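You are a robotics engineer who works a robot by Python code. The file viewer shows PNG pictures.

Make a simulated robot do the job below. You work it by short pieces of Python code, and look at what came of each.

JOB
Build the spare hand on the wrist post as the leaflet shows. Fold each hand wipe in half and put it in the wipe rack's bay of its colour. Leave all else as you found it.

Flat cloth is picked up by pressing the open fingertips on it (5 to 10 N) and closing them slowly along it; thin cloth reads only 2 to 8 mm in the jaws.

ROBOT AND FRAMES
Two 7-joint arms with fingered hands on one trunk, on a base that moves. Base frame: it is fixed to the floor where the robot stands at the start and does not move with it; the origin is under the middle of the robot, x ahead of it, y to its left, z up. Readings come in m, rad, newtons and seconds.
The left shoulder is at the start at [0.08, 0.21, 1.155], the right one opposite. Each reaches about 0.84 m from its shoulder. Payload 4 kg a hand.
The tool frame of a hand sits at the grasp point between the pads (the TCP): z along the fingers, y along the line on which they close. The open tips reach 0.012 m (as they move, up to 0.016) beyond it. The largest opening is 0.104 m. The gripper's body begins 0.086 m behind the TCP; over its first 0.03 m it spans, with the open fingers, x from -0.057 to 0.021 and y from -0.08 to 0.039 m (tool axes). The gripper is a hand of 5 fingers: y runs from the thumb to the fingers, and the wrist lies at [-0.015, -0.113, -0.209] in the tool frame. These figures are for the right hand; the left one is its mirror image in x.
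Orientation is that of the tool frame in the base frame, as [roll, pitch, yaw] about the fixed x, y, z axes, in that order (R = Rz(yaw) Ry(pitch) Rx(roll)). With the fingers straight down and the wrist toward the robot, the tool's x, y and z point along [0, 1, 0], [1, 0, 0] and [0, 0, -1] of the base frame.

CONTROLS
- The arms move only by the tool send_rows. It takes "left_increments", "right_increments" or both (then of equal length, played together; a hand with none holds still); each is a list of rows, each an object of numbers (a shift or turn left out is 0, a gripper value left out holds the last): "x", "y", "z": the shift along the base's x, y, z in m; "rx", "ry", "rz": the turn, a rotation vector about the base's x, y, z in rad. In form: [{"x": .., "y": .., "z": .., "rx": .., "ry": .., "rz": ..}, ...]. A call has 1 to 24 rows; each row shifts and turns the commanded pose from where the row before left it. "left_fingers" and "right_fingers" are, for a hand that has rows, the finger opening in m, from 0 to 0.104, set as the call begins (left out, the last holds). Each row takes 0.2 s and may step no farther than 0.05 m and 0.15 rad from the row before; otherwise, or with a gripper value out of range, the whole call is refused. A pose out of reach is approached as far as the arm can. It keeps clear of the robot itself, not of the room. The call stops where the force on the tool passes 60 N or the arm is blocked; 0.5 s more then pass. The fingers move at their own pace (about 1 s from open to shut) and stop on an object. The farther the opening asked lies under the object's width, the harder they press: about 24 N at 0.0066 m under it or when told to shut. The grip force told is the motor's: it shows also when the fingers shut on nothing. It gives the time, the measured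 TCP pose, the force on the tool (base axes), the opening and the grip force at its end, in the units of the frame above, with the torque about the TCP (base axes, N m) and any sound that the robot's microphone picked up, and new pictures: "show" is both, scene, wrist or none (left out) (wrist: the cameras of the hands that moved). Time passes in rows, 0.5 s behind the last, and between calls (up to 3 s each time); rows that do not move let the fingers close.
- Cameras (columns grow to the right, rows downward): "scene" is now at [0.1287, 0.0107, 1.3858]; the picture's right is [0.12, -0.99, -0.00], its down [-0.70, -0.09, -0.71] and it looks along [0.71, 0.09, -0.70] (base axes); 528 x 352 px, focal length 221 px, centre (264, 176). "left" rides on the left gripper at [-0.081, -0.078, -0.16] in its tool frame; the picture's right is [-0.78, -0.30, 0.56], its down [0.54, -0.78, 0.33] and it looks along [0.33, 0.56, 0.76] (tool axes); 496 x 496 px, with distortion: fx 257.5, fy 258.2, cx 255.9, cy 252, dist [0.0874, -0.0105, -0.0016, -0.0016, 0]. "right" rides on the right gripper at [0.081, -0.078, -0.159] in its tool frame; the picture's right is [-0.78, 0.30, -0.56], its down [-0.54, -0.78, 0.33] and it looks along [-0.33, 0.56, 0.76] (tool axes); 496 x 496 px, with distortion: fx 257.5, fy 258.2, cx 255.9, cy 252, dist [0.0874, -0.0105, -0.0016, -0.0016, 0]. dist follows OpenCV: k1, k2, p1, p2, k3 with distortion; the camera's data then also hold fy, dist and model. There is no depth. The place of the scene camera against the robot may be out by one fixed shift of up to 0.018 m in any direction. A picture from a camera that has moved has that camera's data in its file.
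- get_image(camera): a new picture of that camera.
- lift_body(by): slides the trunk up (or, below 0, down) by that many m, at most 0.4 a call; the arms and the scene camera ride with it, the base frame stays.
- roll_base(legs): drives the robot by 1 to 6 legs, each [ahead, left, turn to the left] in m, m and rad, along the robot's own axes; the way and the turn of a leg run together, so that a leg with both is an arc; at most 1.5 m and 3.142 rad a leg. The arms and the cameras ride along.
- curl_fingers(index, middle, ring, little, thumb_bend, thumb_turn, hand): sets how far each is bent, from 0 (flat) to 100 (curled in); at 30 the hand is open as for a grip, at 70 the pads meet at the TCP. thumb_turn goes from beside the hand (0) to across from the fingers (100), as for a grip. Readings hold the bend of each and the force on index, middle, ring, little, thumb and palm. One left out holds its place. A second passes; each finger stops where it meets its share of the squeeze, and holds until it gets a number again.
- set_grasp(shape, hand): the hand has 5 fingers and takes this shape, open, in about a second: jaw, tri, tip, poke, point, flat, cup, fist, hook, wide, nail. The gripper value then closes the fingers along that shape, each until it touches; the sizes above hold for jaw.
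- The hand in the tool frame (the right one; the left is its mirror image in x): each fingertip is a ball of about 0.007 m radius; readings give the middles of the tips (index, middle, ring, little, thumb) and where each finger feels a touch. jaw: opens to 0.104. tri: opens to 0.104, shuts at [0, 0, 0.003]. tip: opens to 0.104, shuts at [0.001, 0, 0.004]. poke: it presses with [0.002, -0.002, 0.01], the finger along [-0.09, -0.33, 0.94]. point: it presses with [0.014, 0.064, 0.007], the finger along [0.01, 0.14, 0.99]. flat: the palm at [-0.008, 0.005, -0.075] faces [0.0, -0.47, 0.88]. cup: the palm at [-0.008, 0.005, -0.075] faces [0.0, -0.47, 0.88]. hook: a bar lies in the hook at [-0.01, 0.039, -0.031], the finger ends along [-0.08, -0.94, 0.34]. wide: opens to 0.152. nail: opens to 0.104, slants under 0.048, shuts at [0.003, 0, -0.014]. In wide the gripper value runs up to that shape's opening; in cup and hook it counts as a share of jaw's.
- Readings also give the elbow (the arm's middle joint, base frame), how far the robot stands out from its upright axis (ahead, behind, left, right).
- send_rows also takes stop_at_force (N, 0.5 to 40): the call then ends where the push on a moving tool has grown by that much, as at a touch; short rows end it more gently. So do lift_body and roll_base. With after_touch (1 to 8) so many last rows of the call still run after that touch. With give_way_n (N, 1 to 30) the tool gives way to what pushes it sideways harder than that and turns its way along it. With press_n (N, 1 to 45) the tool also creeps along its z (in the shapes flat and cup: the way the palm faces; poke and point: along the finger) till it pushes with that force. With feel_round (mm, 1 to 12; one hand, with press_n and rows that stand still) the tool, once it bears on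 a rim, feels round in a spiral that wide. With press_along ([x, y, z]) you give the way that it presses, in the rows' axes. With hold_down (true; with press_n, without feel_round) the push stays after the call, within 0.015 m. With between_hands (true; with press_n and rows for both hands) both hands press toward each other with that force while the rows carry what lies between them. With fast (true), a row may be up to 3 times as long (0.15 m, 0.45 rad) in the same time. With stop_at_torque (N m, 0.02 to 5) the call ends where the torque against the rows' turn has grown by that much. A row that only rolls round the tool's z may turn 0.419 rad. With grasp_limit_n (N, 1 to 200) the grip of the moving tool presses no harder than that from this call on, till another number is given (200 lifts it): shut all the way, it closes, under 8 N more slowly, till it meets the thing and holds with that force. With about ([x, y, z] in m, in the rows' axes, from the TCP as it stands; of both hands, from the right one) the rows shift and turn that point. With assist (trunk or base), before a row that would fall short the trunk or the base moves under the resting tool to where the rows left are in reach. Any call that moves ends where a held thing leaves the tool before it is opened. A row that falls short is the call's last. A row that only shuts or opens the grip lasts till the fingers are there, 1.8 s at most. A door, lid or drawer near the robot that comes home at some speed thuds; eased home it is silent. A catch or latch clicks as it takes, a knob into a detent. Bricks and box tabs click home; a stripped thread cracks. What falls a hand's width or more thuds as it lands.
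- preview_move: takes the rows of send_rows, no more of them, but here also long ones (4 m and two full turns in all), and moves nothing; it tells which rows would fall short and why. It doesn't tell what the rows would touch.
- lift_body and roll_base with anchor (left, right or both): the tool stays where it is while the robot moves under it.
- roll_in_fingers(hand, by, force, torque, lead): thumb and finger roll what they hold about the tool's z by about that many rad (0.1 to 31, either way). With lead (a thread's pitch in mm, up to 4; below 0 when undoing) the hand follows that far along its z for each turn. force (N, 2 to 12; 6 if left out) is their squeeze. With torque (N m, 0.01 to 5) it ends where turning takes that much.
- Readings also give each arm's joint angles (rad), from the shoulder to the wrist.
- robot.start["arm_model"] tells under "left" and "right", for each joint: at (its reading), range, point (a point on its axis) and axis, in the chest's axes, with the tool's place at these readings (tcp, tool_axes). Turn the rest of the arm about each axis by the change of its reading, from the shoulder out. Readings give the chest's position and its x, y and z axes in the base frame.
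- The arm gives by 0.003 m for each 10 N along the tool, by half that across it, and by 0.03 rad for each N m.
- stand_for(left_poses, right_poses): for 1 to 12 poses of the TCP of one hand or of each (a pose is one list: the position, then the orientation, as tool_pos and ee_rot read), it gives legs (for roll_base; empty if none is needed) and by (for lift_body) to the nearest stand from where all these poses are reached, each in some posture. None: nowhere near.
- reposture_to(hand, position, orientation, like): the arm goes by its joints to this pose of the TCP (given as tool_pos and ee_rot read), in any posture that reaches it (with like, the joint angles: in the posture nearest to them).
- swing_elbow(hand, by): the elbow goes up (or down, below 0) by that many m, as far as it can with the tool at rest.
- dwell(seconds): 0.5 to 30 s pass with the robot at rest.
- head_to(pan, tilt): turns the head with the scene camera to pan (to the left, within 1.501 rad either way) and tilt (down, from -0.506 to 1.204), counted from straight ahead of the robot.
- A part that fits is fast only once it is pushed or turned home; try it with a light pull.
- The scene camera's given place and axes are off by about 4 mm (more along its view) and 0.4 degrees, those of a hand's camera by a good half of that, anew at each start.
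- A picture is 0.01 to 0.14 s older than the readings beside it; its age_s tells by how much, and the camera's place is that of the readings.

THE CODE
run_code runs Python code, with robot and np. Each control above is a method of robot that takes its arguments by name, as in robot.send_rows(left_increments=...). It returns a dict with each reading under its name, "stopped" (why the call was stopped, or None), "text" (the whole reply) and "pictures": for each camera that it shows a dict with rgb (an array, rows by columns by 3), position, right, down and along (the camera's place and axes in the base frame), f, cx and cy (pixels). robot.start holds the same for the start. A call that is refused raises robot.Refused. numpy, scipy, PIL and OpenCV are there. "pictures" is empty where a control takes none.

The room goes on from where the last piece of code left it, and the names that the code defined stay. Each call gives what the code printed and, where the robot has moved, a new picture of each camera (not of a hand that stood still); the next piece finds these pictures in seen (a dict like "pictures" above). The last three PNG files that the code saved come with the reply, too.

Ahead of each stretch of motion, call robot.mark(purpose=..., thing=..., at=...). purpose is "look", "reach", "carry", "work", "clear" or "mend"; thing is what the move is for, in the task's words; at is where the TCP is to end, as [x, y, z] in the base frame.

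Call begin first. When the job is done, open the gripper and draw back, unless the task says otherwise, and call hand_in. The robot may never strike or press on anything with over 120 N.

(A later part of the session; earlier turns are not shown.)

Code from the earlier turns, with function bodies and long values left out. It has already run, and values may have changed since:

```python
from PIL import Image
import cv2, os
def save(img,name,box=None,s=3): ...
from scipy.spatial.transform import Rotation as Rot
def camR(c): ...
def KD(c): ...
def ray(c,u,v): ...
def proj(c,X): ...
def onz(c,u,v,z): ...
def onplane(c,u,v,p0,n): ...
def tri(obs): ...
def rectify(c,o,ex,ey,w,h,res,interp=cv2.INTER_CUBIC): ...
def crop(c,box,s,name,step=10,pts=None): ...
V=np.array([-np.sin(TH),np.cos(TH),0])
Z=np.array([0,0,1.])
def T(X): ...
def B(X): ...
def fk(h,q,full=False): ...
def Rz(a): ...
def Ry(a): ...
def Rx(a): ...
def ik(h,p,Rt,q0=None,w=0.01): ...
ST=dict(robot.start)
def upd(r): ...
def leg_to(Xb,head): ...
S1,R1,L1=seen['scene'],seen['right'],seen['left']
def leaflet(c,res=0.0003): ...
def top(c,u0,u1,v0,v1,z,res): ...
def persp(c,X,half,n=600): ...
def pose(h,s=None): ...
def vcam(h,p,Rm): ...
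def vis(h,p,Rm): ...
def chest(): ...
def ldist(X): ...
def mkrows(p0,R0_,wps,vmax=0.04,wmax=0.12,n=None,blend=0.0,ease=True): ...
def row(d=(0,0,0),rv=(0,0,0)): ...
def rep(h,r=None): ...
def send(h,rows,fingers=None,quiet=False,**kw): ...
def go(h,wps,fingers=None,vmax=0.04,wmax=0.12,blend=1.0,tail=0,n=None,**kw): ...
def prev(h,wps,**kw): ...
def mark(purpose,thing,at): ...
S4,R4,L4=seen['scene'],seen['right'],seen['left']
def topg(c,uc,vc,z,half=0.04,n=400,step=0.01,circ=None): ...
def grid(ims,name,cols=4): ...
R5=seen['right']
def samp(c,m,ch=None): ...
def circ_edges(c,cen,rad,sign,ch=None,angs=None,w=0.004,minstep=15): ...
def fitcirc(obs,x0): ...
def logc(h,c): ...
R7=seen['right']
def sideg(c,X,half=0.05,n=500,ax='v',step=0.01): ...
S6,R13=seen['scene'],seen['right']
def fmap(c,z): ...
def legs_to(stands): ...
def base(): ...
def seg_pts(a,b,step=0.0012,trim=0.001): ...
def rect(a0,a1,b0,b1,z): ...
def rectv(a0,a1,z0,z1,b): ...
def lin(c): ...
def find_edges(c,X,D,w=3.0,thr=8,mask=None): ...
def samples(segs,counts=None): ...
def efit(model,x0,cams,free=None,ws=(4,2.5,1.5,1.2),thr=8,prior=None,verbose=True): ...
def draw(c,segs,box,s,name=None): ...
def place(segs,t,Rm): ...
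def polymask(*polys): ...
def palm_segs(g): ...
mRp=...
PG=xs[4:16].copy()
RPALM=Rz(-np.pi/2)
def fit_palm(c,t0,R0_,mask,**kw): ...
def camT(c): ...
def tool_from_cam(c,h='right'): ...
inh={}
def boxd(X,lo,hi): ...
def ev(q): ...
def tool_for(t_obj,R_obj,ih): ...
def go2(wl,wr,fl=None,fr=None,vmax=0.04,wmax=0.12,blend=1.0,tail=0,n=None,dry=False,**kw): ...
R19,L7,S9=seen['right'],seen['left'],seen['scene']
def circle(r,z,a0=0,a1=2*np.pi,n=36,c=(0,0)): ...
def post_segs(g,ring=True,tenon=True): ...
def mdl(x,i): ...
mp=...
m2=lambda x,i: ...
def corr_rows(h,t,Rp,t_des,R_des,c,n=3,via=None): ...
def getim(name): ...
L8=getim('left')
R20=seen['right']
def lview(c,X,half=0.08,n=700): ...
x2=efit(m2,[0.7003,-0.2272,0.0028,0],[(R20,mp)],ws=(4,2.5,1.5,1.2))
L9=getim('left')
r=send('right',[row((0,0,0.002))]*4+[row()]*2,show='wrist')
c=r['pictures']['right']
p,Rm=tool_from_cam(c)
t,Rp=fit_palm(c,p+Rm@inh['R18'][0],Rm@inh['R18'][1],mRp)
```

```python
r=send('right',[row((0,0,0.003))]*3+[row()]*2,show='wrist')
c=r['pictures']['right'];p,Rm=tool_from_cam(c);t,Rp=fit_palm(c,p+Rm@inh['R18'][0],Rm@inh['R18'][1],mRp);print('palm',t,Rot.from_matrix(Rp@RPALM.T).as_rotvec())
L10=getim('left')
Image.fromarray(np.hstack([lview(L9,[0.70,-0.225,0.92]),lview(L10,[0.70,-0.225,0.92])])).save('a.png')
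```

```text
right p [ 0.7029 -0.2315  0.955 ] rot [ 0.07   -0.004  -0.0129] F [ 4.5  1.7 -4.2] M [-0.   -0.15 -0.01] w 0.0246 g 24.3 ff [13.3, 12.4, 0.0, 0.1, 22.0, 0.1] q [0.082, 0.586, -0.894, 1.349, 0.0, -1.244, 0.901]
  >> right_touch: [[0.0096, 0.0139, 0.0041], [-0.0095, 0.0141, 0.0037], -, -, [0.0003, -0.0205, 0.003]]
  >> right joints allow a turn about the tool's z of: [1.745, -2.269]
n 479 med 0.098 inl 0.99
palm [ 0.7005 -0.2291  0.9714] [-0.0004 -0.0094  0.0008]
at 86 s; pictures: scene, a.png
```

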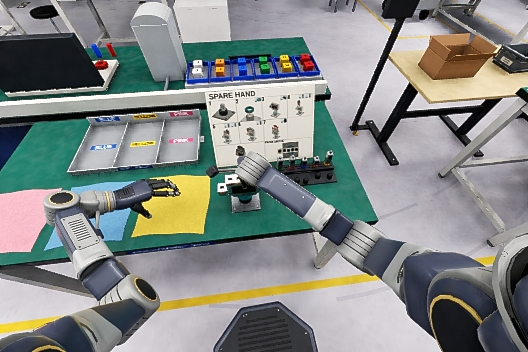

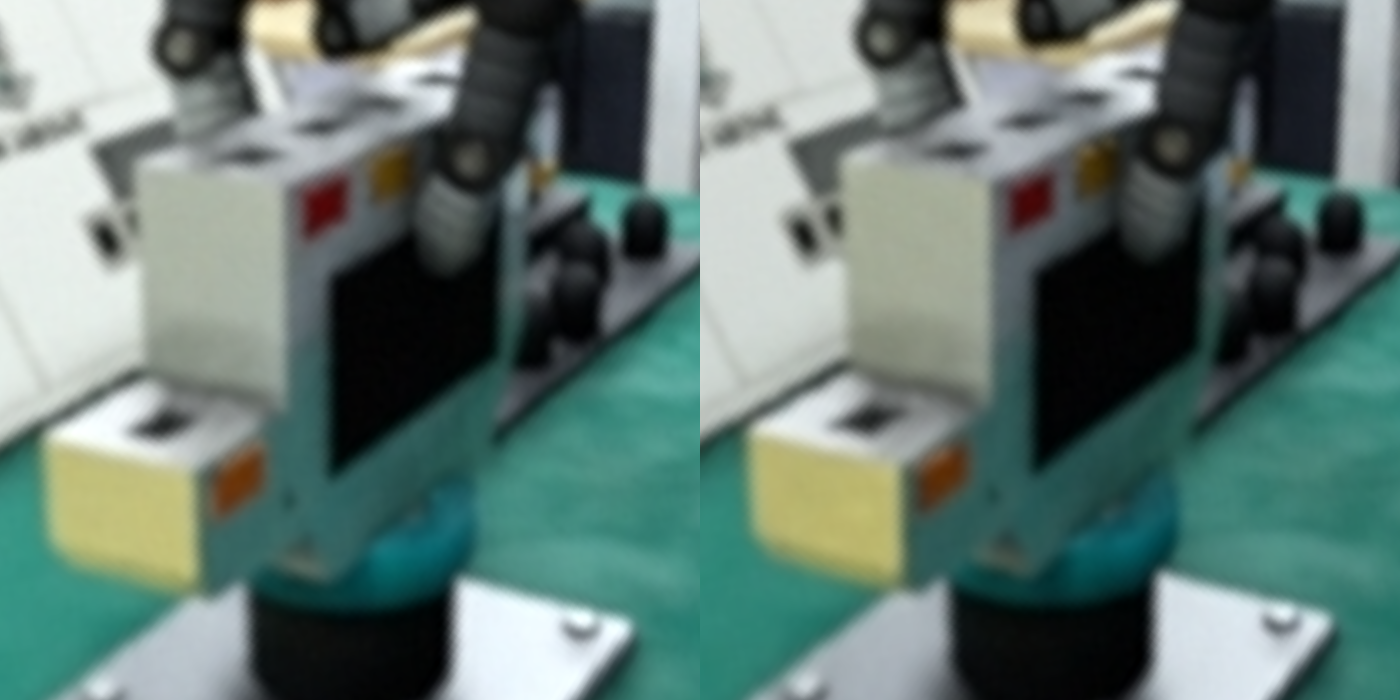

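```python
r=send('right',[row((0.0005,0.0002,0.002))]*2+[row()]*2,show='wrist')
c=r['pictures']['right'];p,Rm=tool_from_cam(c);t,Rp=fit_palm(c,p+Rm@inh['R18'][0],Rm@inh['R18'][1],mRp);print('palm',t,Rot.from_matrix(Rp@RPALM.T).as_rotvec())
x2=efit(m2,[0.7003,-0.2272,0.0028,0],[(c,mp)],ws=(4,2.5,1.5,1.2));print('post',x2)
L11=getim('left')
Image.fromarray(np.hstack([lview(L9,[0.70,-0.225,0.92]),lview(L11,[0.70,-0.225,0.92])])).save('a.png')
```

```text
right p [ 0.7023 -0.2329  0.9587] rot [ 0.07   -0.0021 -0.0148] F [ 3.4  0.5 -3.7] M [-0.01 -0.17 -0.03] w 0.0241 g 23.8 ff [12.6, 12.0, 0.0, 0.1, 21.8, 0.0] q [0.079, 0.593, -0.892, 1.356, 0.003, -1.257, 0.899]
  >> right_touch: [[0.0085, 0.0136, 0.0038], [-0.0096, 0.014, 0.0044], -, -, [-0.0002, -0.0203, 0.0038]]
  >> right joints allow a turn about the tool's z of: [1.745, -2.269]
n 483 med 0.098 inl 0.99
palm [ 0.7007 -0.2276  0.9748] [-0.0072 -0.0123  0.0003]
n 181 med 0.088 inl 0.92
post [ 0.701  -0.2257  0.0027 -0.0005]
at 87 s; pictures: scene, right, a.png
```

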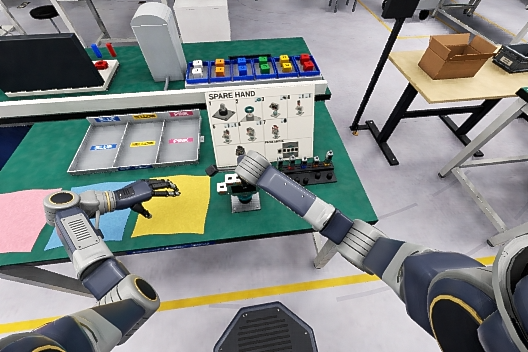

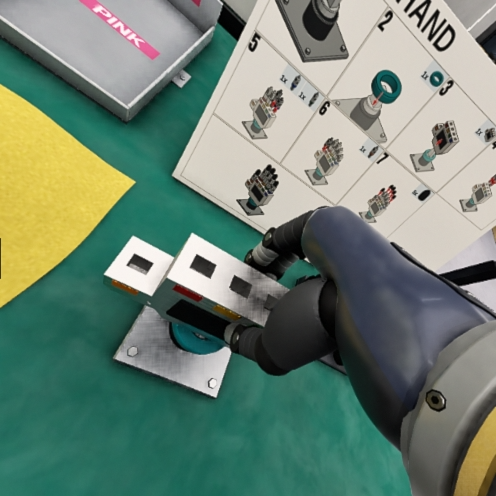

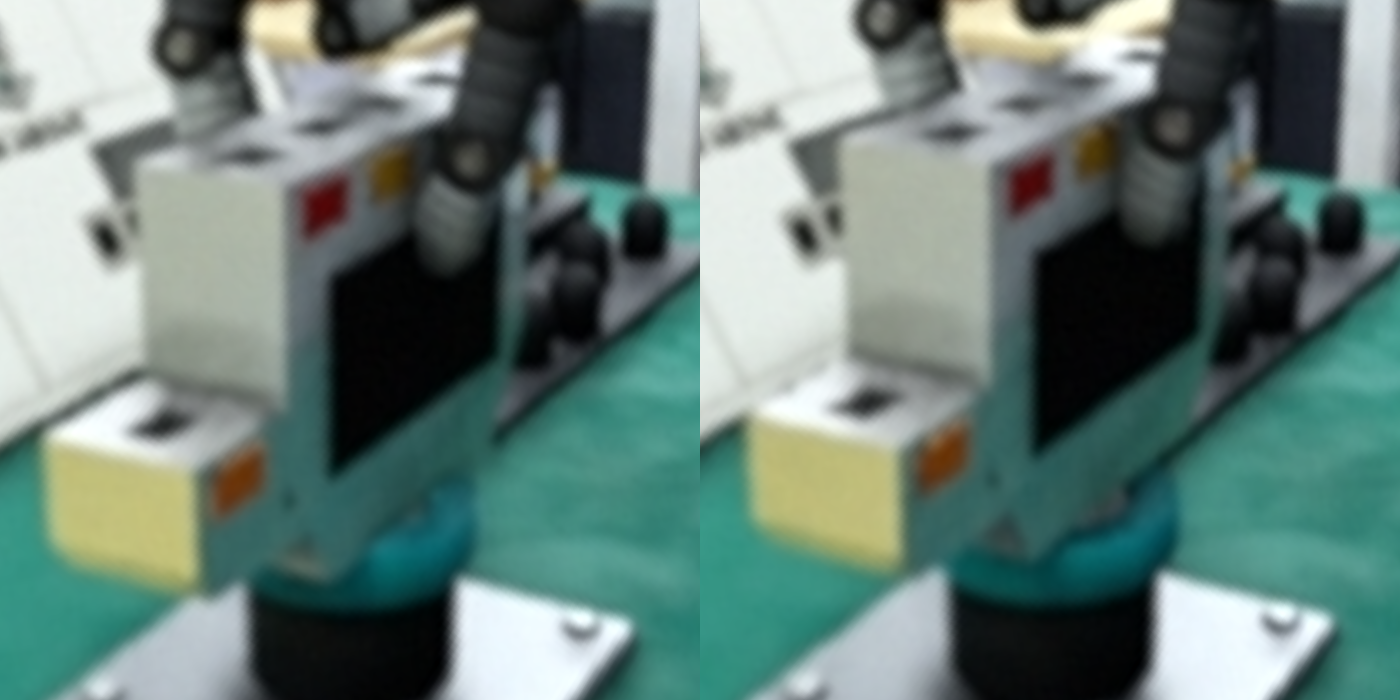

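```python
mark('work','palm',[0.702,-0.231,0.953])
r=send('right',[row((0,0,0.006))]*4+[row()],show='wrist')
def palm_post(c):
    p,Rm=tool_from_cam(c);t,Rp=fit_palm(c,p+Rm@inh['R18'][0],Rm@inh['R18'][1],mRp,verbose=False)
    x2=efit(m2,[0.7003,-0.2272,0.0028,0],[(c,mp)],ws=(4,2.5,1.5,1.2),verbose=False)
    print('palm',t,Rot.from_matrix(Rp@RPALM.T).as_rotvec(),'bottom',t+Rp@[0,0,-0.086],'post',x2,'in tool',Rm.T@(t-p));return t,Rp,x2
c=r['pictures']['right'];t,Rp,x2=palm_post(c)
L12=getim('left')
Image.fromarray(np.hstack([lview(L9,[0.70,-0.225,0.91],0.05),lview(L12,[0.70,-0.225,0.91],0.05)])).save('a.png')
```

```text
right p [ 0.7014 -0.2306  0.9848] rot [ 0.069  -0.002  -0.0118] F [ 0.8  0.1 -3.2] M [-0.04 -0.02  0.  ] w 0.0241 g 24.1 ff [11.6, 11.4, 0.0, 0.0, 23.0, 0.1] q [0.072, 0.625, -0.873, 1.403, 0.031, -1.328, 0.88]
  >> right_touch: [[0.0091, 0.0149, 0.0044], [-0.0088, 0.0133, 0.0046], -, -, [0.0007, -0.0192, 0.0035]]
  >> right joints allow a turn about the tool's z of: [1.745, -2.269]
palm [ 0.6993 -0.2271  0.9997] [-0.0293  0.0128  0.0044] bottom [ 0.6982 -0.2297  0.9138] post [ 0.7002 -0.2266  0.0027 -0.0005] in tool [ 0.0044 -0.0023 -0.0156]
at 89 s; pictures: scene, right, a.png
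```

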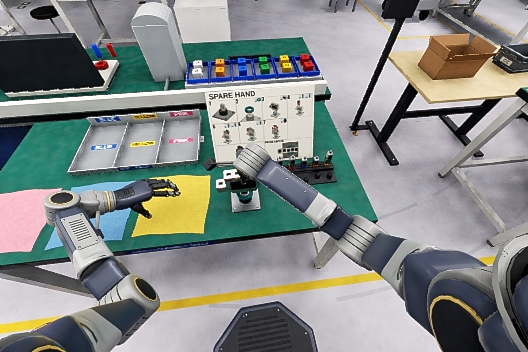

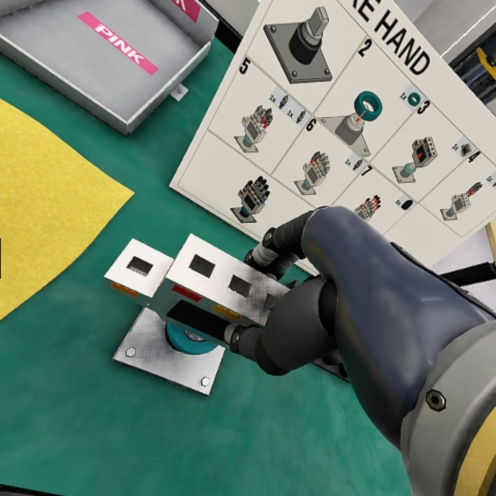

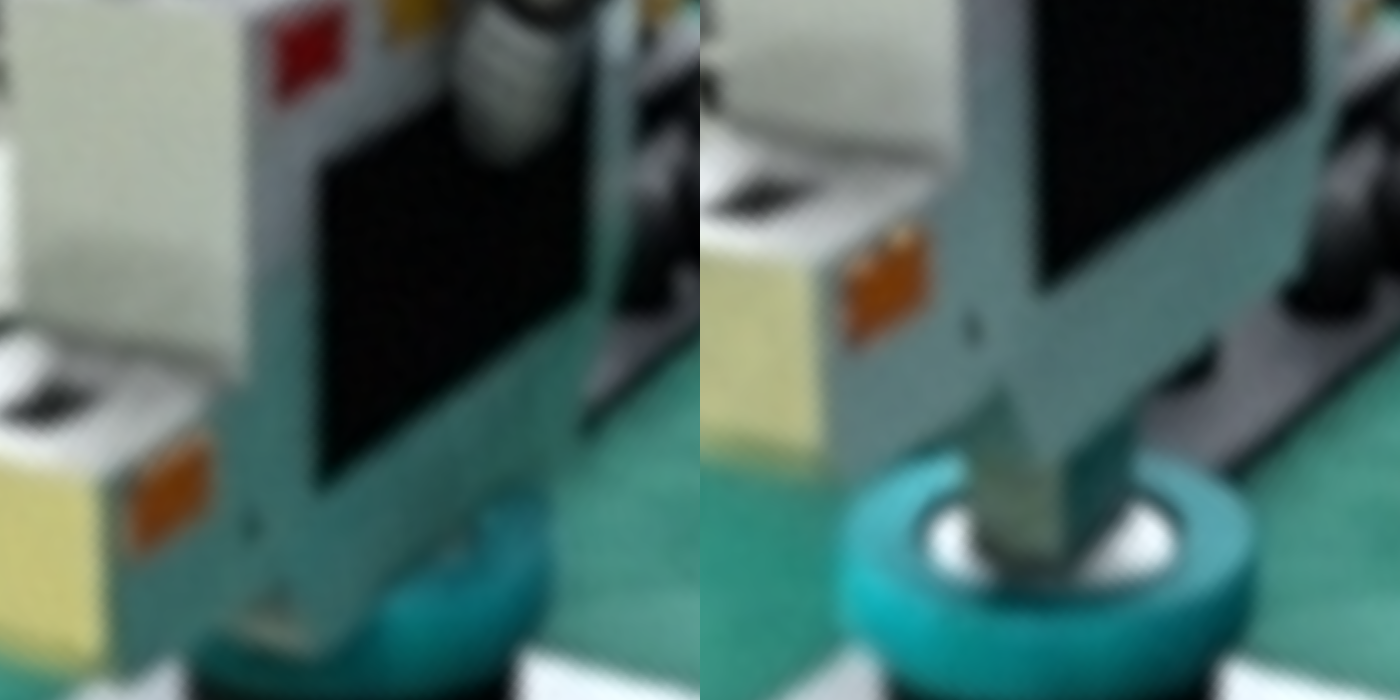

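```python
rows=corr_rows('right',t,Rp,[0.7005,-0.2290,0.9985],RPALM,c,n=2)+[row()]+[row((0,0,-0.005))]*6
r=send('right',rows,stop_at_force=8,show='wrist');c=r['pictures']['right'];t,Rp,x2=palm_post(c)
if t[2]<0.976:
    r=send('right',[row()]*5,press_n=40,press_along=[0,0,-1],show='wrist');c=r['pictures']['right'];t,Rp,x2=palm_post(c)
    print(r['text'][-500:])
L13=getim('left')
Image.fromarray(np.hstack([lview(L9,[0.70,-0.225,0.91],0.05),lview(L13,[0.70,-0.225,0.91],0.05)])).save('a.png')
```

```text
right p [ 0.7035 -0.2324  0.9538] rot [ 0.0979 -0.0136 -0.0214] F [-0.4  0.4 -0.7] M [-0.03 -0.01  0.03] w 0.0241 g 23.9 ff [11.8, 11.6, 0.1, 0.0, 23.0, 0.0] q [0.086, 0.569, -0.874, 1.354, -0.003, -1.216, 0.897]
  >> right_touch: [[0.009, 0.0139, 0.0042], [-0.0077, 0.0143, 0.0046], -, -, [0.0001, -0.0201, 0.003]]
  >> right joints allow a turn about the tool's z of: [1.745, -2.269]
palm [ 0.7022 -0.229   0.9705] [-0.0017 -0.0017 -0.0024] bottom [ 0.7024 -0.2292  0.8845] post [ 0.7015 -0.2265  0.0036 -0.0003] in tool [ 0.0045 -0.0024 -0.0159]
right p [ 0.7039 -0.233   0.9501] rot [ 0.1108 -0.0322 -0.0135] F [-4.7 -1.  32.5] M [-0.27  0.09  0.02] w 0.0246 g 24.2 ff [10.9, 11.7, 11.1, 0.0, 28.7, 0.0] q [0.086, 0.56, -0.869, 1.325, -0.014, -1.162, 0.897]
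  >> right_touch: [[0.009, 0.0134, 0.0044], [-0.0078, 0.0132, 0.0025], [-0.0302, 0.0118, -0.0317], -, [0.0003, -0.0211, 0.0025]]
  >> right joints allow a turn about the tool's z of: [1.571, -2.094]
palm [ 0.7015 -0.2287  0.9694] [-0.0004  0.0037 -0.0038] bottom [ 0.7012 -0.2287  0.8834] post [ 0.6998 -0.2262  0.0028 -0.0007] in tool [ 0.0053 -0.0025 -0.0209]
-, [0.0003, -0.0211, 0.0025]]
right_joint angles: [0.086, 0.56, -0.869, 1.325, -0.014, -1.162, 0.897]
right_elbow: [0.4536, -0.4128, 1.0962]
right joints allow a turn about the tool's z of: [1.571, -2.094]
trunk travel left (down, up): [-0.731, 0.109]
robot x, y, heading: [0.1918, -0.2245, 0.186]
stands out: [0.61, 0.27, 0.503, 0.308]
chest position: [0.1864, -0.2232, 1.3567]
chest axes: [[0.9825, 0.1865, 0.002], [-0.1865, 0.9825, -0.0003], [-0.002, -0.0001, 1.0]]
head pan, tilt: [-0.148, 0.948]
at 92 s; pictures: scene, right, a.png
```

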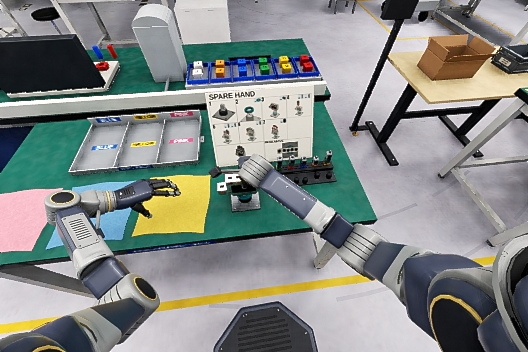

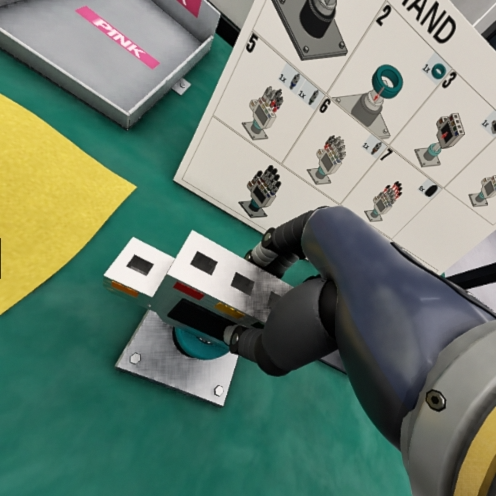

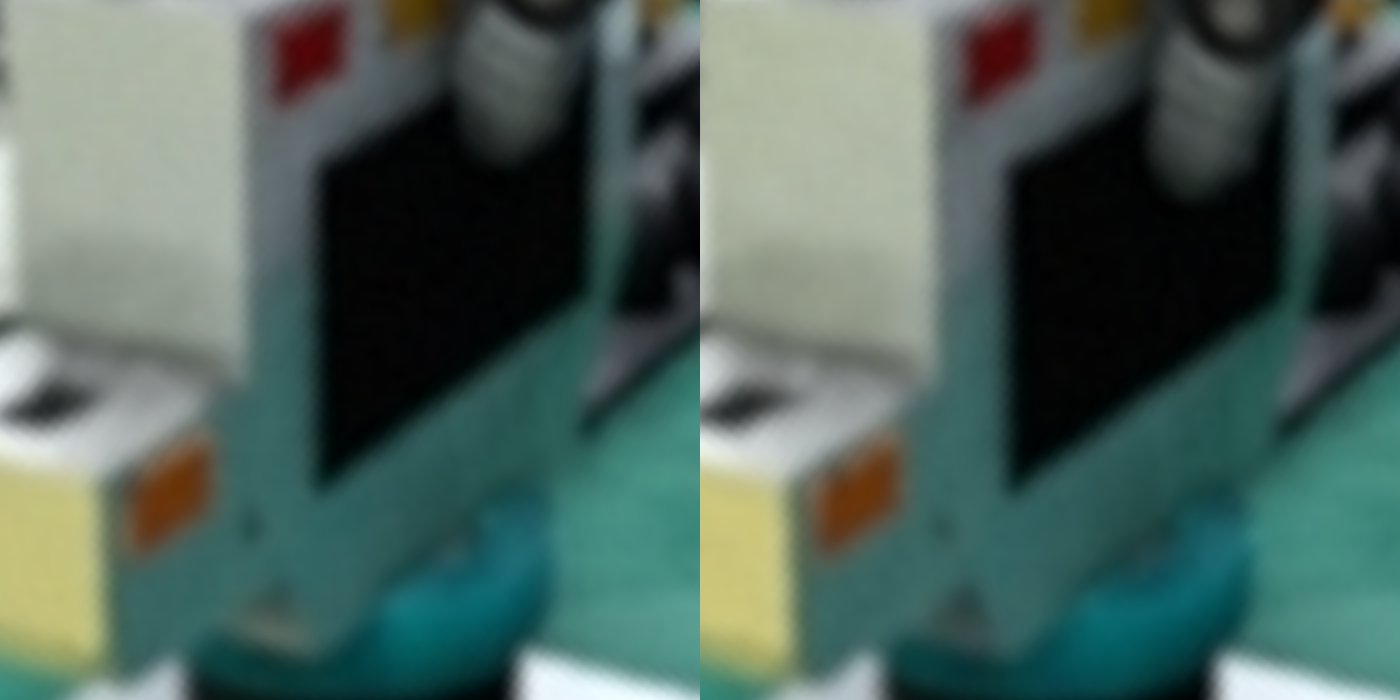

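```python
r=send('right',[row()]*6,press_n=44,press_along=[0,0,-1],show='wrist');c=r['pictures']['right'];t,Rp,x2=palm_post(c)
Fz=T(ST['right_contact_force'])[2]
n=int(np.ceil((Fz-3)/1.75/5));d=(Fz-3)/1750/n
r=send('right',[row((0,0,d))]*n+[row()]*2,show='wrist');c=r['pictures']['right'];t,Rp,x2=palm_post(c)
```

```text
right p [ 0.7054 -0.2324  0.9494] rot [ 0.1008 -0.0431 -0.0119] F [-5.9 -3.  40.3] M [-0.52  0.06  0.02] w 0.0246 g 24.5 ff [10.7, 10.9, 20.8, 0.0, 29.5, 0.0] q [0.082, 0.56, -0.869, 1.318, -0.026, -1.155, 0.899]
  >> right_touch: [[0.0092, 0.0114, 0.0027], [-0.0087, 0.0123, 0.0021], [-0.0297, 0.0121, -0.0307], -, [-0.0003, -0.0225, 0.003]]
  >> right joints allow a turn about the tool's z of: [1.571, -2.094]
palm [ 0.702  -0.2299  0.9701] [ 0.0009  0.0036 -0.0054] bottom [ 0.7017 -0.2298  0.8841] post [ 0.7    -0.2274  0.0034 -0.001 ] in tool [ 0.0053 -0.0028 -0.0217]
right p [ 0.7051 -0.2326  0.9492] rot [ 0.1078 -0.0234 -0.017 ] F [2.8 1.6 6. ] M [-0.06 -0.09  0.01] w 0.0241 g 24.2 ff [12.2, 13.0, 0.3, 0.0, 23.4, 0.1] q [0.086, 0.553, -0.862, 1.346, -0.016, -1.187, 0.894]
  >> right_touch: [[0.0085, 0.0132, 0.0037], [-0.0076, 0.0133, 0.0033], -, -, [0.0, -0.0214, 0.0029]]
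  >> right joints allow a turn about the tool's z of: [1.745, -2.269]
palm [ 0.7016 -0.2292  0.9701] [-0.0002  0.0021 -0.0054] bottom [ 0.7014 -0.2292  0.8841] post [ 0.7001 -0.2268  0.0034 -0.0008] in tool [ 0.0052 -0.0028 -0.0206]
at 95 s; pictures: scene
```

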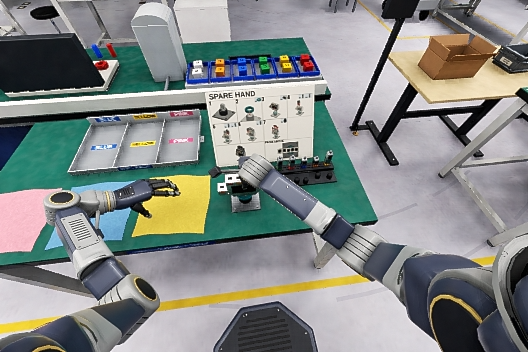

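```python
r=send('right',[row((0.0003,0.0002,0.003))]*3+[row()]*2,show='wrist');c=r['pictures']['right'];t,Rp,x2=palm_post(c);print(t[2]-x2[2])
```

```text
right p [ 0.7039 -0.2336  0.9526] rot [ 0.1048 -0.0166 -0.0196] F [ 2.3  0.1 -4.1] M [-0.   -0.21  0.02] w 0.0224 g 23.8 ff [11.5, 13.0, 0.2, 0.0, 22.5, 0.0] q [0.082, 0.557, -0.859, 1.354, -0.012, -1.206, 0.89]
  >> right_touch: [[0.0088, 0.0133, 0.0042], [-0.0081, 0.0135, 0.0033], -, -, [-0.0006, -0.0194, 0.003]]
  >> right joints allow a turn about the tool's z of: [1.745, -2.269]
palm [ 0.7018 -0.2299  0.9732] [-0.001   0.0064  0.0014] bottom [ 0.7012 -0.23    0.8872] post [ 0.7005 -0.2274  0.0041  0.0005] in tool [ 0.0048 -0.0025 -0.0199]
0.9691624865734803
at 96 s; pictures: scene, right
```

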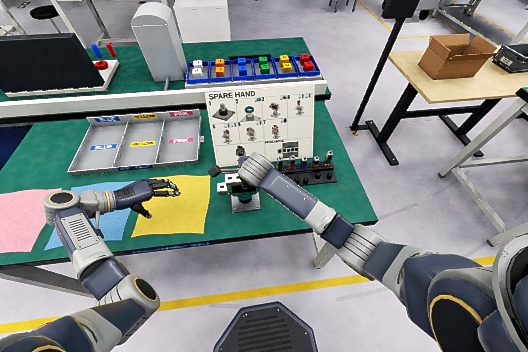

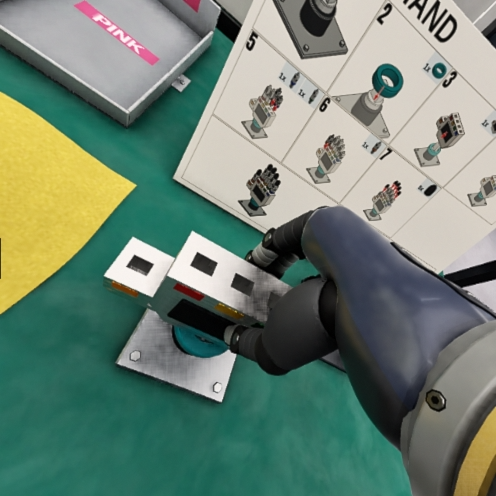

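```python
hw,ht=PG[0],PG[1];dz=PG[5];te=PG[7]
def palmL(H,pz1=-0.066):
    s=[((-hw,-ht,0),(-hw,ht,0)),((-hw,-ht,0),(-0.012,-ht,0)),((-hw,ht,0),(-hw,ht,dz+0.004)),((-hw,-ht,0),(-hw,-ht,dz+0.004)),
       ((te,-ht,dz),(te,ht,dz)),((te,ht,dz),(te,ht,dz-0.02)),((te,-ht,dz),(te,-ht,dz-0.02)),((te,-ht,dz),(-hw,-ht,dz))]
    s+=[((-0.0425,-0.018,-0.0214),(-0.0425,-0.018,pz1)),((-0.0425,-0.018,pz1),(0.04,-0.018,pz1)),((-0.0425,-0.018,-0.0214),(-0.012,-0.018,-0.0214))]
    s+=[((-0.038,-ht,-H),(0.038,-ht,-H))]
    return s
def ringL(zr,hr,full):
    s=circle(0.030,zr-hr,1.3,3.6,14)+circle(0.030,zr,(0.3 if full else 2.2),(4.6 if full else 4.0),14)
    if full: s+=circle(0.0192,zr,0.3,4.6,14)
    return s
def mL(x,i):   # x: palm(3+3), ring centre(3), H, pz1, hr
    return place(palmL(x[9],x[10]),x[:3],Rot.from_rotvec(x[3:6]).as_matrix()@RPALM)+place(ringL(0,x[11],full),x[6:9],np.eye(3))
outs=[]
full=True
x0=np.array([0.6993,-0.2271,0.9997,-0.0293,0.0128,0.0044,0.7005,-0.229,0.883,0.086,-0.067,0.0125])
pri=lambda x:np.array([(x[0]-x[6]-(x0[0]-x0[6]))/0.0003,(x[1]-x[7]-(x0[1]-x0[7]))/0.0003,(x[1]-x0[1])/0.001,*((x[3:6]-x0[3:6])/0.001)])
xa=efit(mL,x0,[(L12,None)],ws=(3,2,1.5),thr=3,prior=pri);print(xa,'gap',xa[2]-xa[9]-xa[8])
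outs.append(draw(L12,mL(xa,0),(235,85,345,220),7))
full=False
x0=np.array([0.7015,-0.2287,0.9694,0,0.002,0,0.7012,-0.2287,0.883,*xa[9:]])
xb=efit(mL,x0,[(L13,None)],ws=(3,2,1.5),thr=3,prior=pri,free=range(9));print(xb,'gap',xb[2]-xb[9]-xb[8])
outs.append(draw(L13,mL(xb,0),(235,85,345,220),7))
Image.fromarray(np.hstack(outs)).save('a.png')
crop(c,(150,290,250,380),10,'b.png');
```

```text
n 550 med 0.109 inl 0.87
[ 0.7012 -0.2302  1.002  -0.0292  0.0127  0.0044  0.7024 -0.2293  0.8801  0.0932 -0.0678  0.0147] gap 0.02871518971824838
n 424 med 0.122 inl 0.88
[ 0.7042 -0.2314  0.9725  0.0001  0.0019 -0.0001  0.7039 -0.2314  0.8794  0.0932 -0.0678  0.0147] gap -7.228451321672491e-05
at 96 s; pictures: a.png, b.png
```

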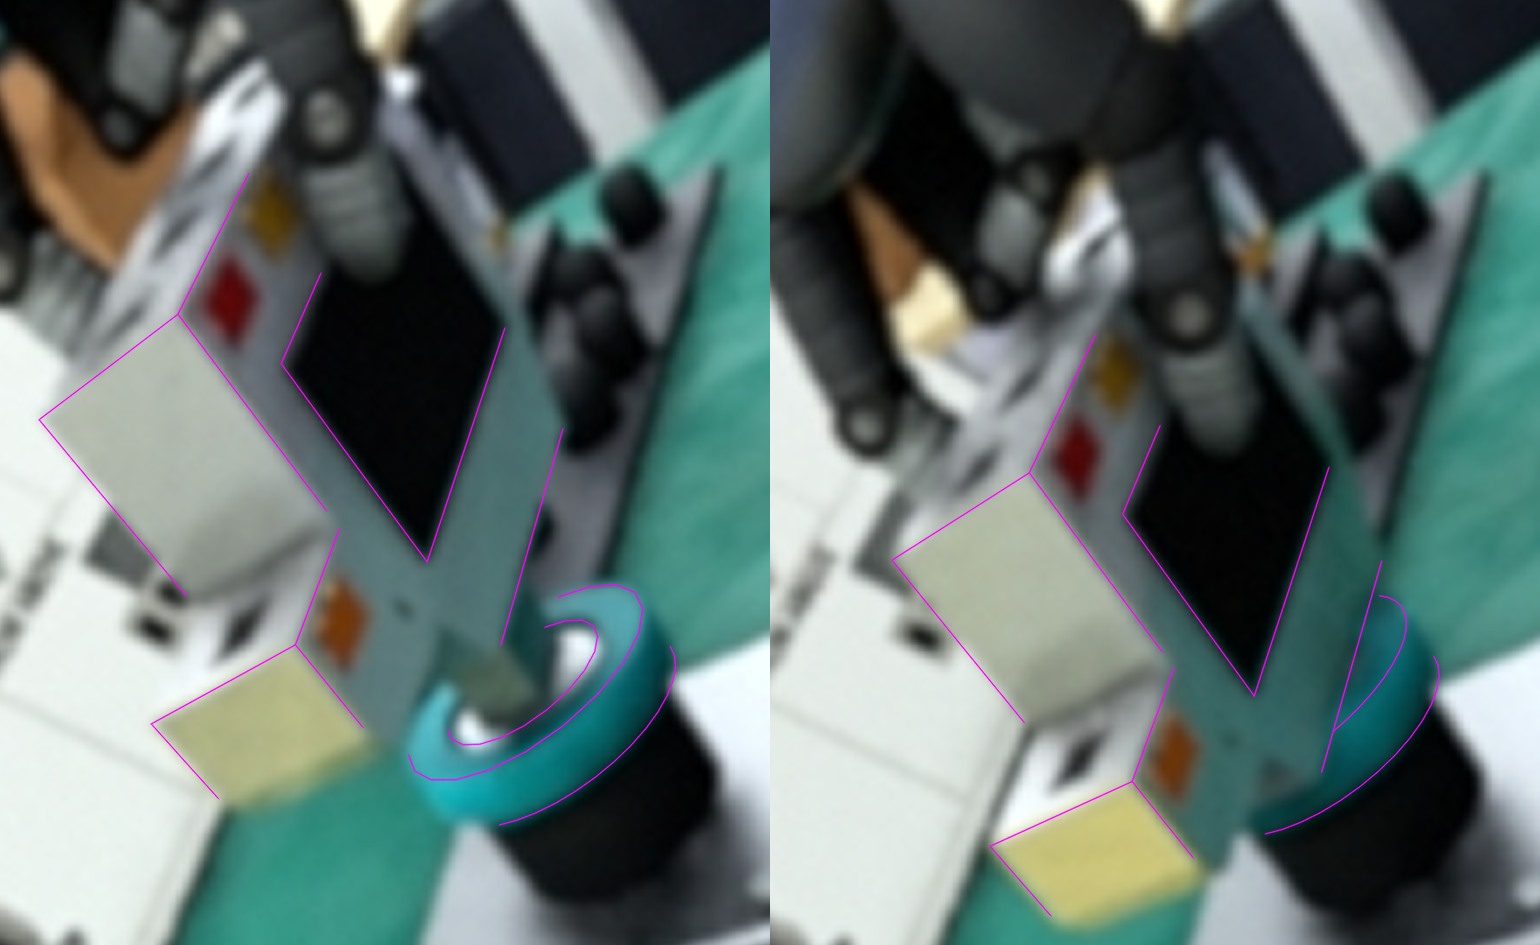

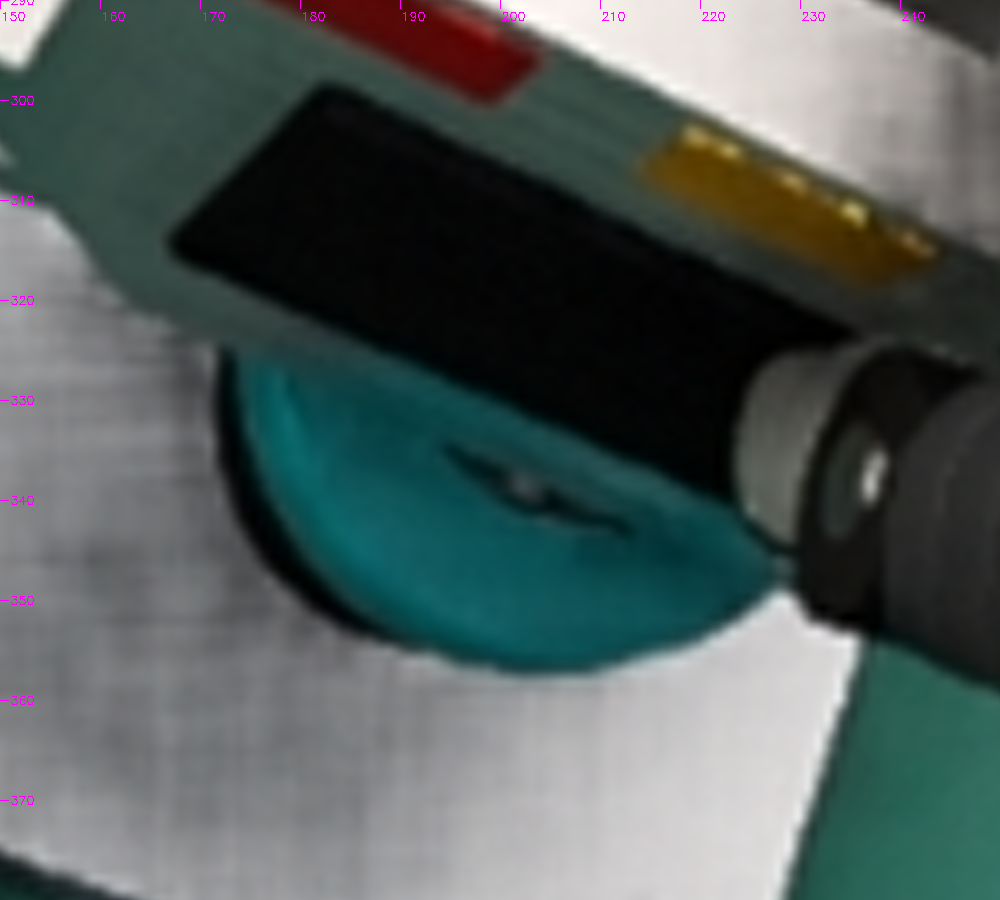

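```python
grid([topg(c,0.80,-0.485,0.90,0.13,800) for c in(R4,R13)],'a.png',2)
crop(R13,(100,190,300,345),7,'b.png')
crop(R7,(160,0,350,130),7,'c.png');
```

```text
at 96 s; pictures: a.png, b.png, c.png
```

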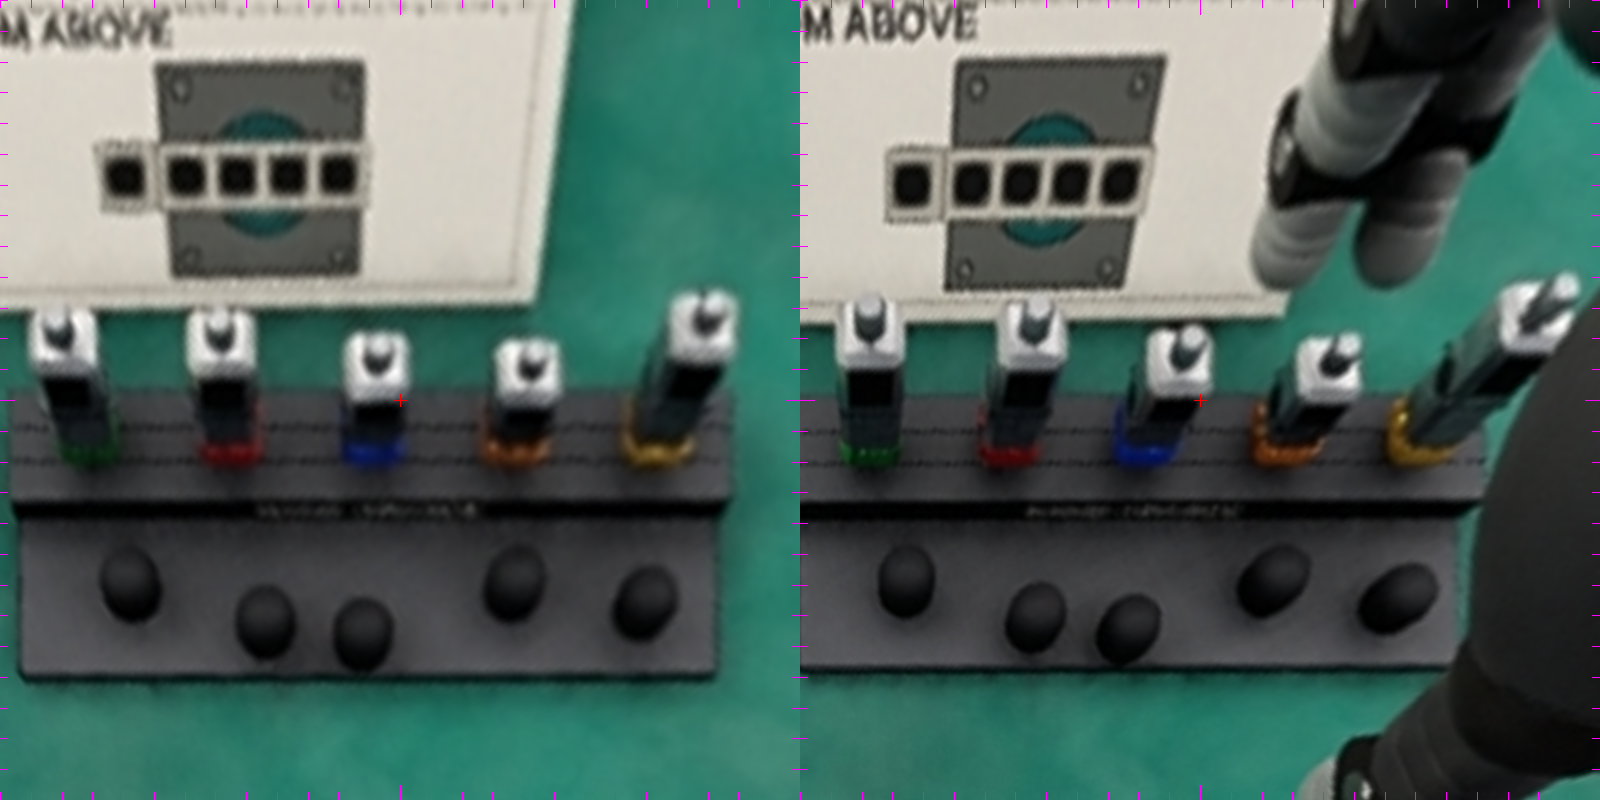

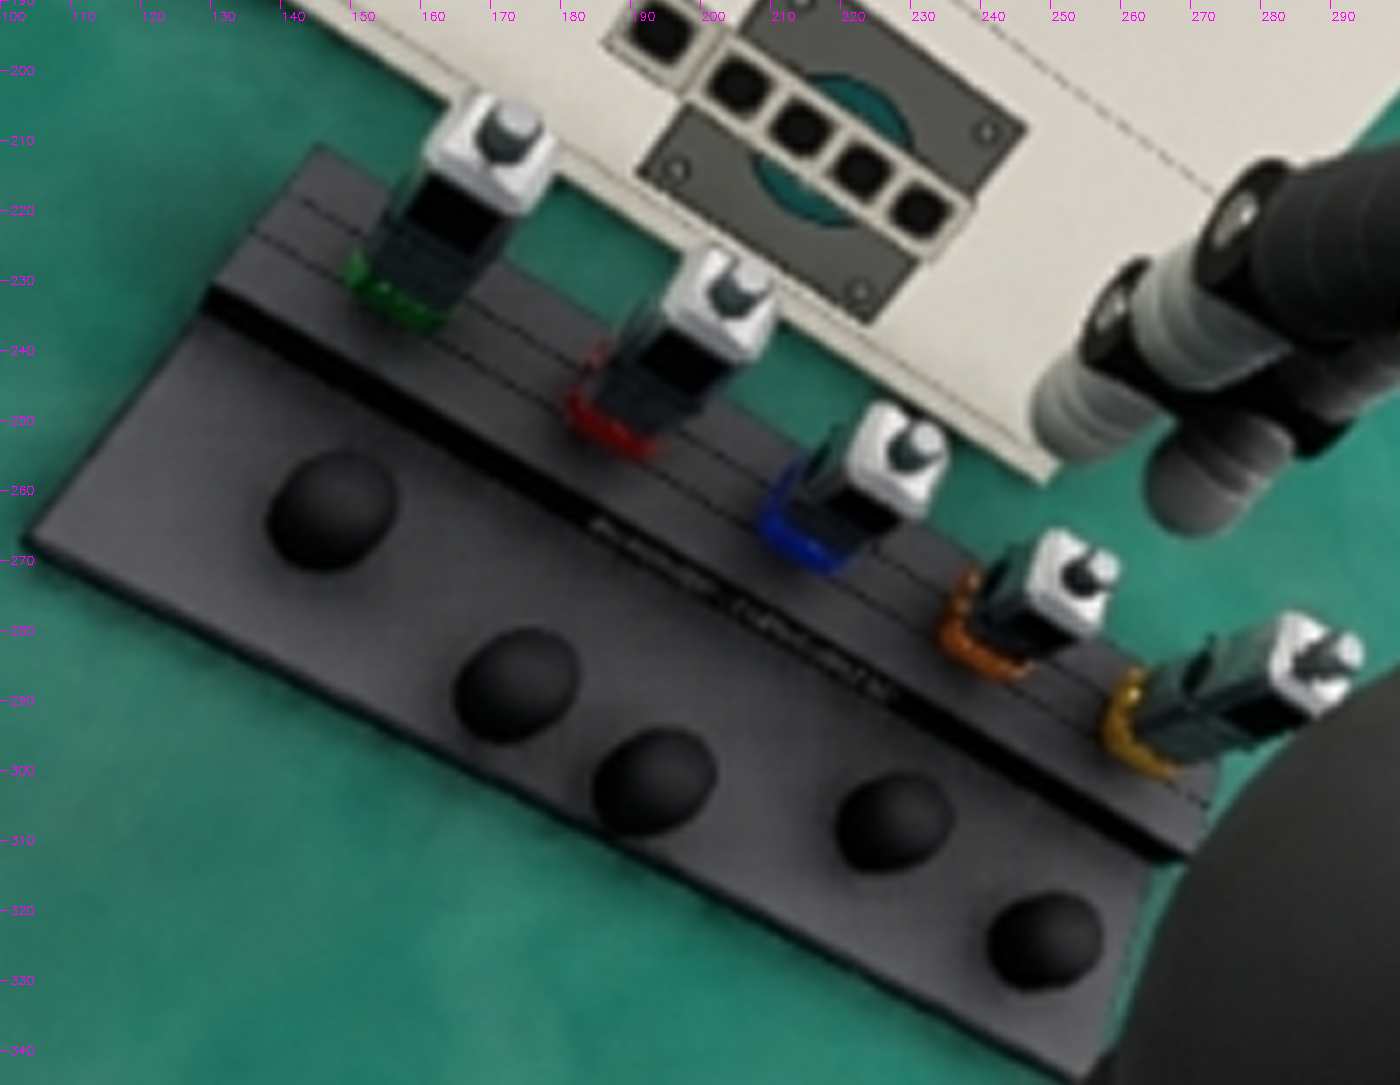

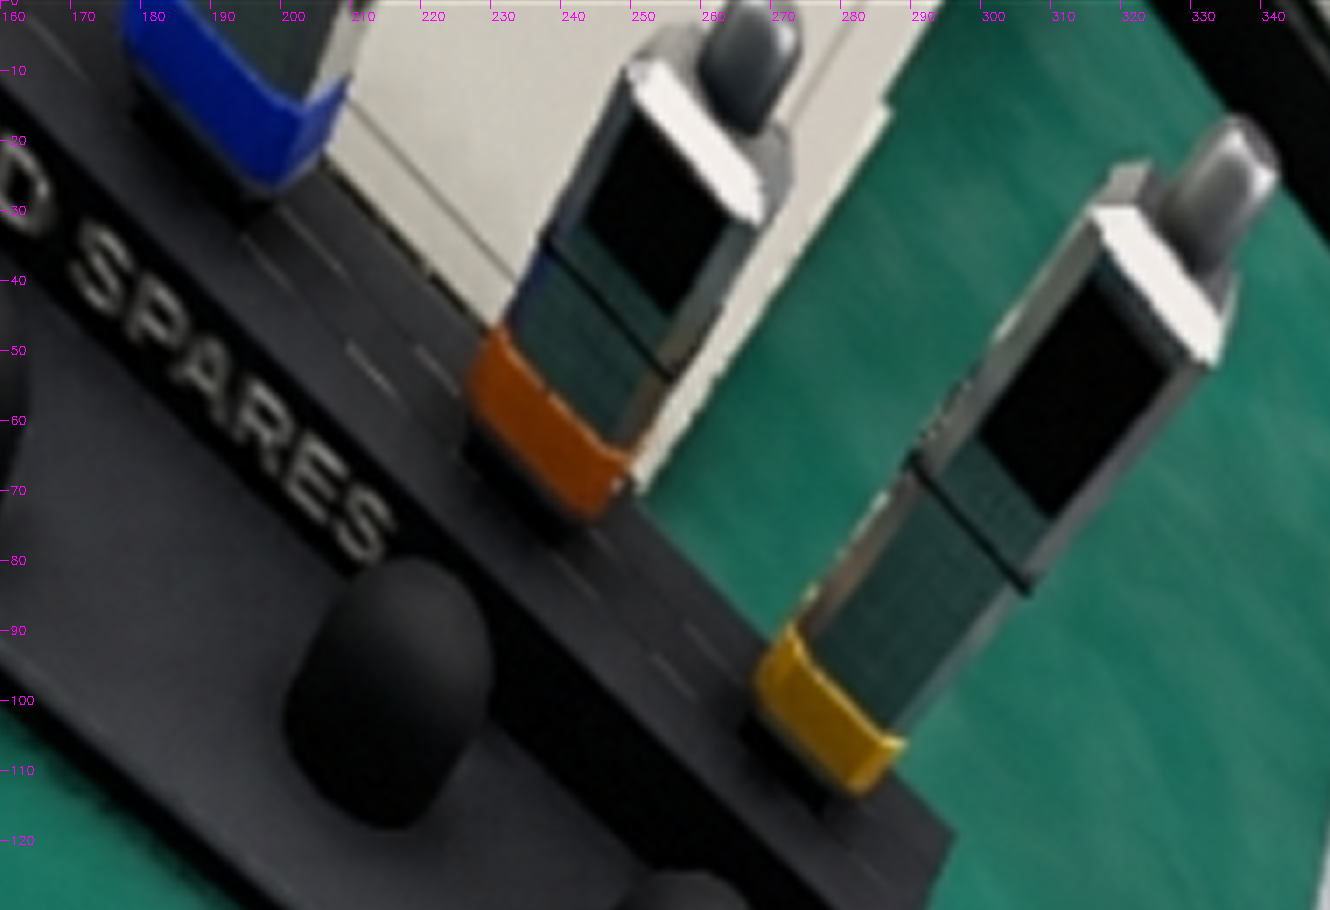

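```python
def frompx(c,uc,vc,z,half,n,x,y):
    res=2*half/n;return proj(c,B([uc+half-y*res,vc+half-x*res,z]))
pk13=dict(green=(174,207.5),red=(207,230),blue=(232,252.5),orange=(257,271),yellow=(291.5,283))
pk4=dict(green=(58,322),red=(220,322),blue=(378,352),orange=(533,360),yellow=(712,305))
pk5=dict(blue=(190.5,50.5),orange=(231,95.5),yellow=(282,111.5))
for k in pk13:
    o=[(R13,*pk13[k]),(R4,*frompx(R4,0.80,-0.485,0.90,0.13,800,*pk4[k]))]
    if k in pk5: o.append((R5,*pk5[k]))
    if k=='yellow': o.append((R7,338.5,20.5))
    X,e=tri(o);print(k,T(X),e)
a=[rectify(c,B([0.796,-0.36,0.95]),-V,-Z,0.26,0.12,0.00017) for c in(R1,R5)]
for im in a:
    for z in np.arange(0.84,0.95,0.01):
        y=int((0.95-z)/0.00017);cv2.line(im,(0,y),(25,y),(255,0,255),1);cv2.line(im,(750,y),(765,y),(255,0,255),1);cv2.putText(im,'%.2f'%z,(27,y+4),0,0.45,(255,0,255),1)
    for v in np.arange(-0.61,-0.36,0.01):
        x=int((-0.36-v)/0.00017);cv2.line(im,(x,0),(x,12),(255,0,255),1);cv2.putText(im,'%.2f'%-v,(x-14,24),0,0.4,(255,0,255),1)
Image.fromarray(np.vstack(a)).save('a.png')
```

```text
green [ 0.808  -0.3785  0.9314] [array([-0.1,  0.6]), array([ 0. , -0.4])]
red [ 0.8092 -0.4278  0.929 ] [array([-0.1,  0.4]), array([ 0.1, -0.3])]
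blue [ 0.8098 -0.4774  0.9138] [array([-0.4,  0.9]), array([ 0.6, -0.6]), array([-0.5, -0.3])]
orange [ 0.8096 -0.5275  0.9094] [array([-0.4,  0.8]), array([ 0.7, -0.5]), array([-0.7, -0.4])]
yellow [ 0.8104 -0.5777  0.936 ] [array([0.6, 0.4]), array([0.6, 0.1]), array([-0.6, -0.6]), array([-2. , -0.1])]
at 96 s; pictures: a.png
```

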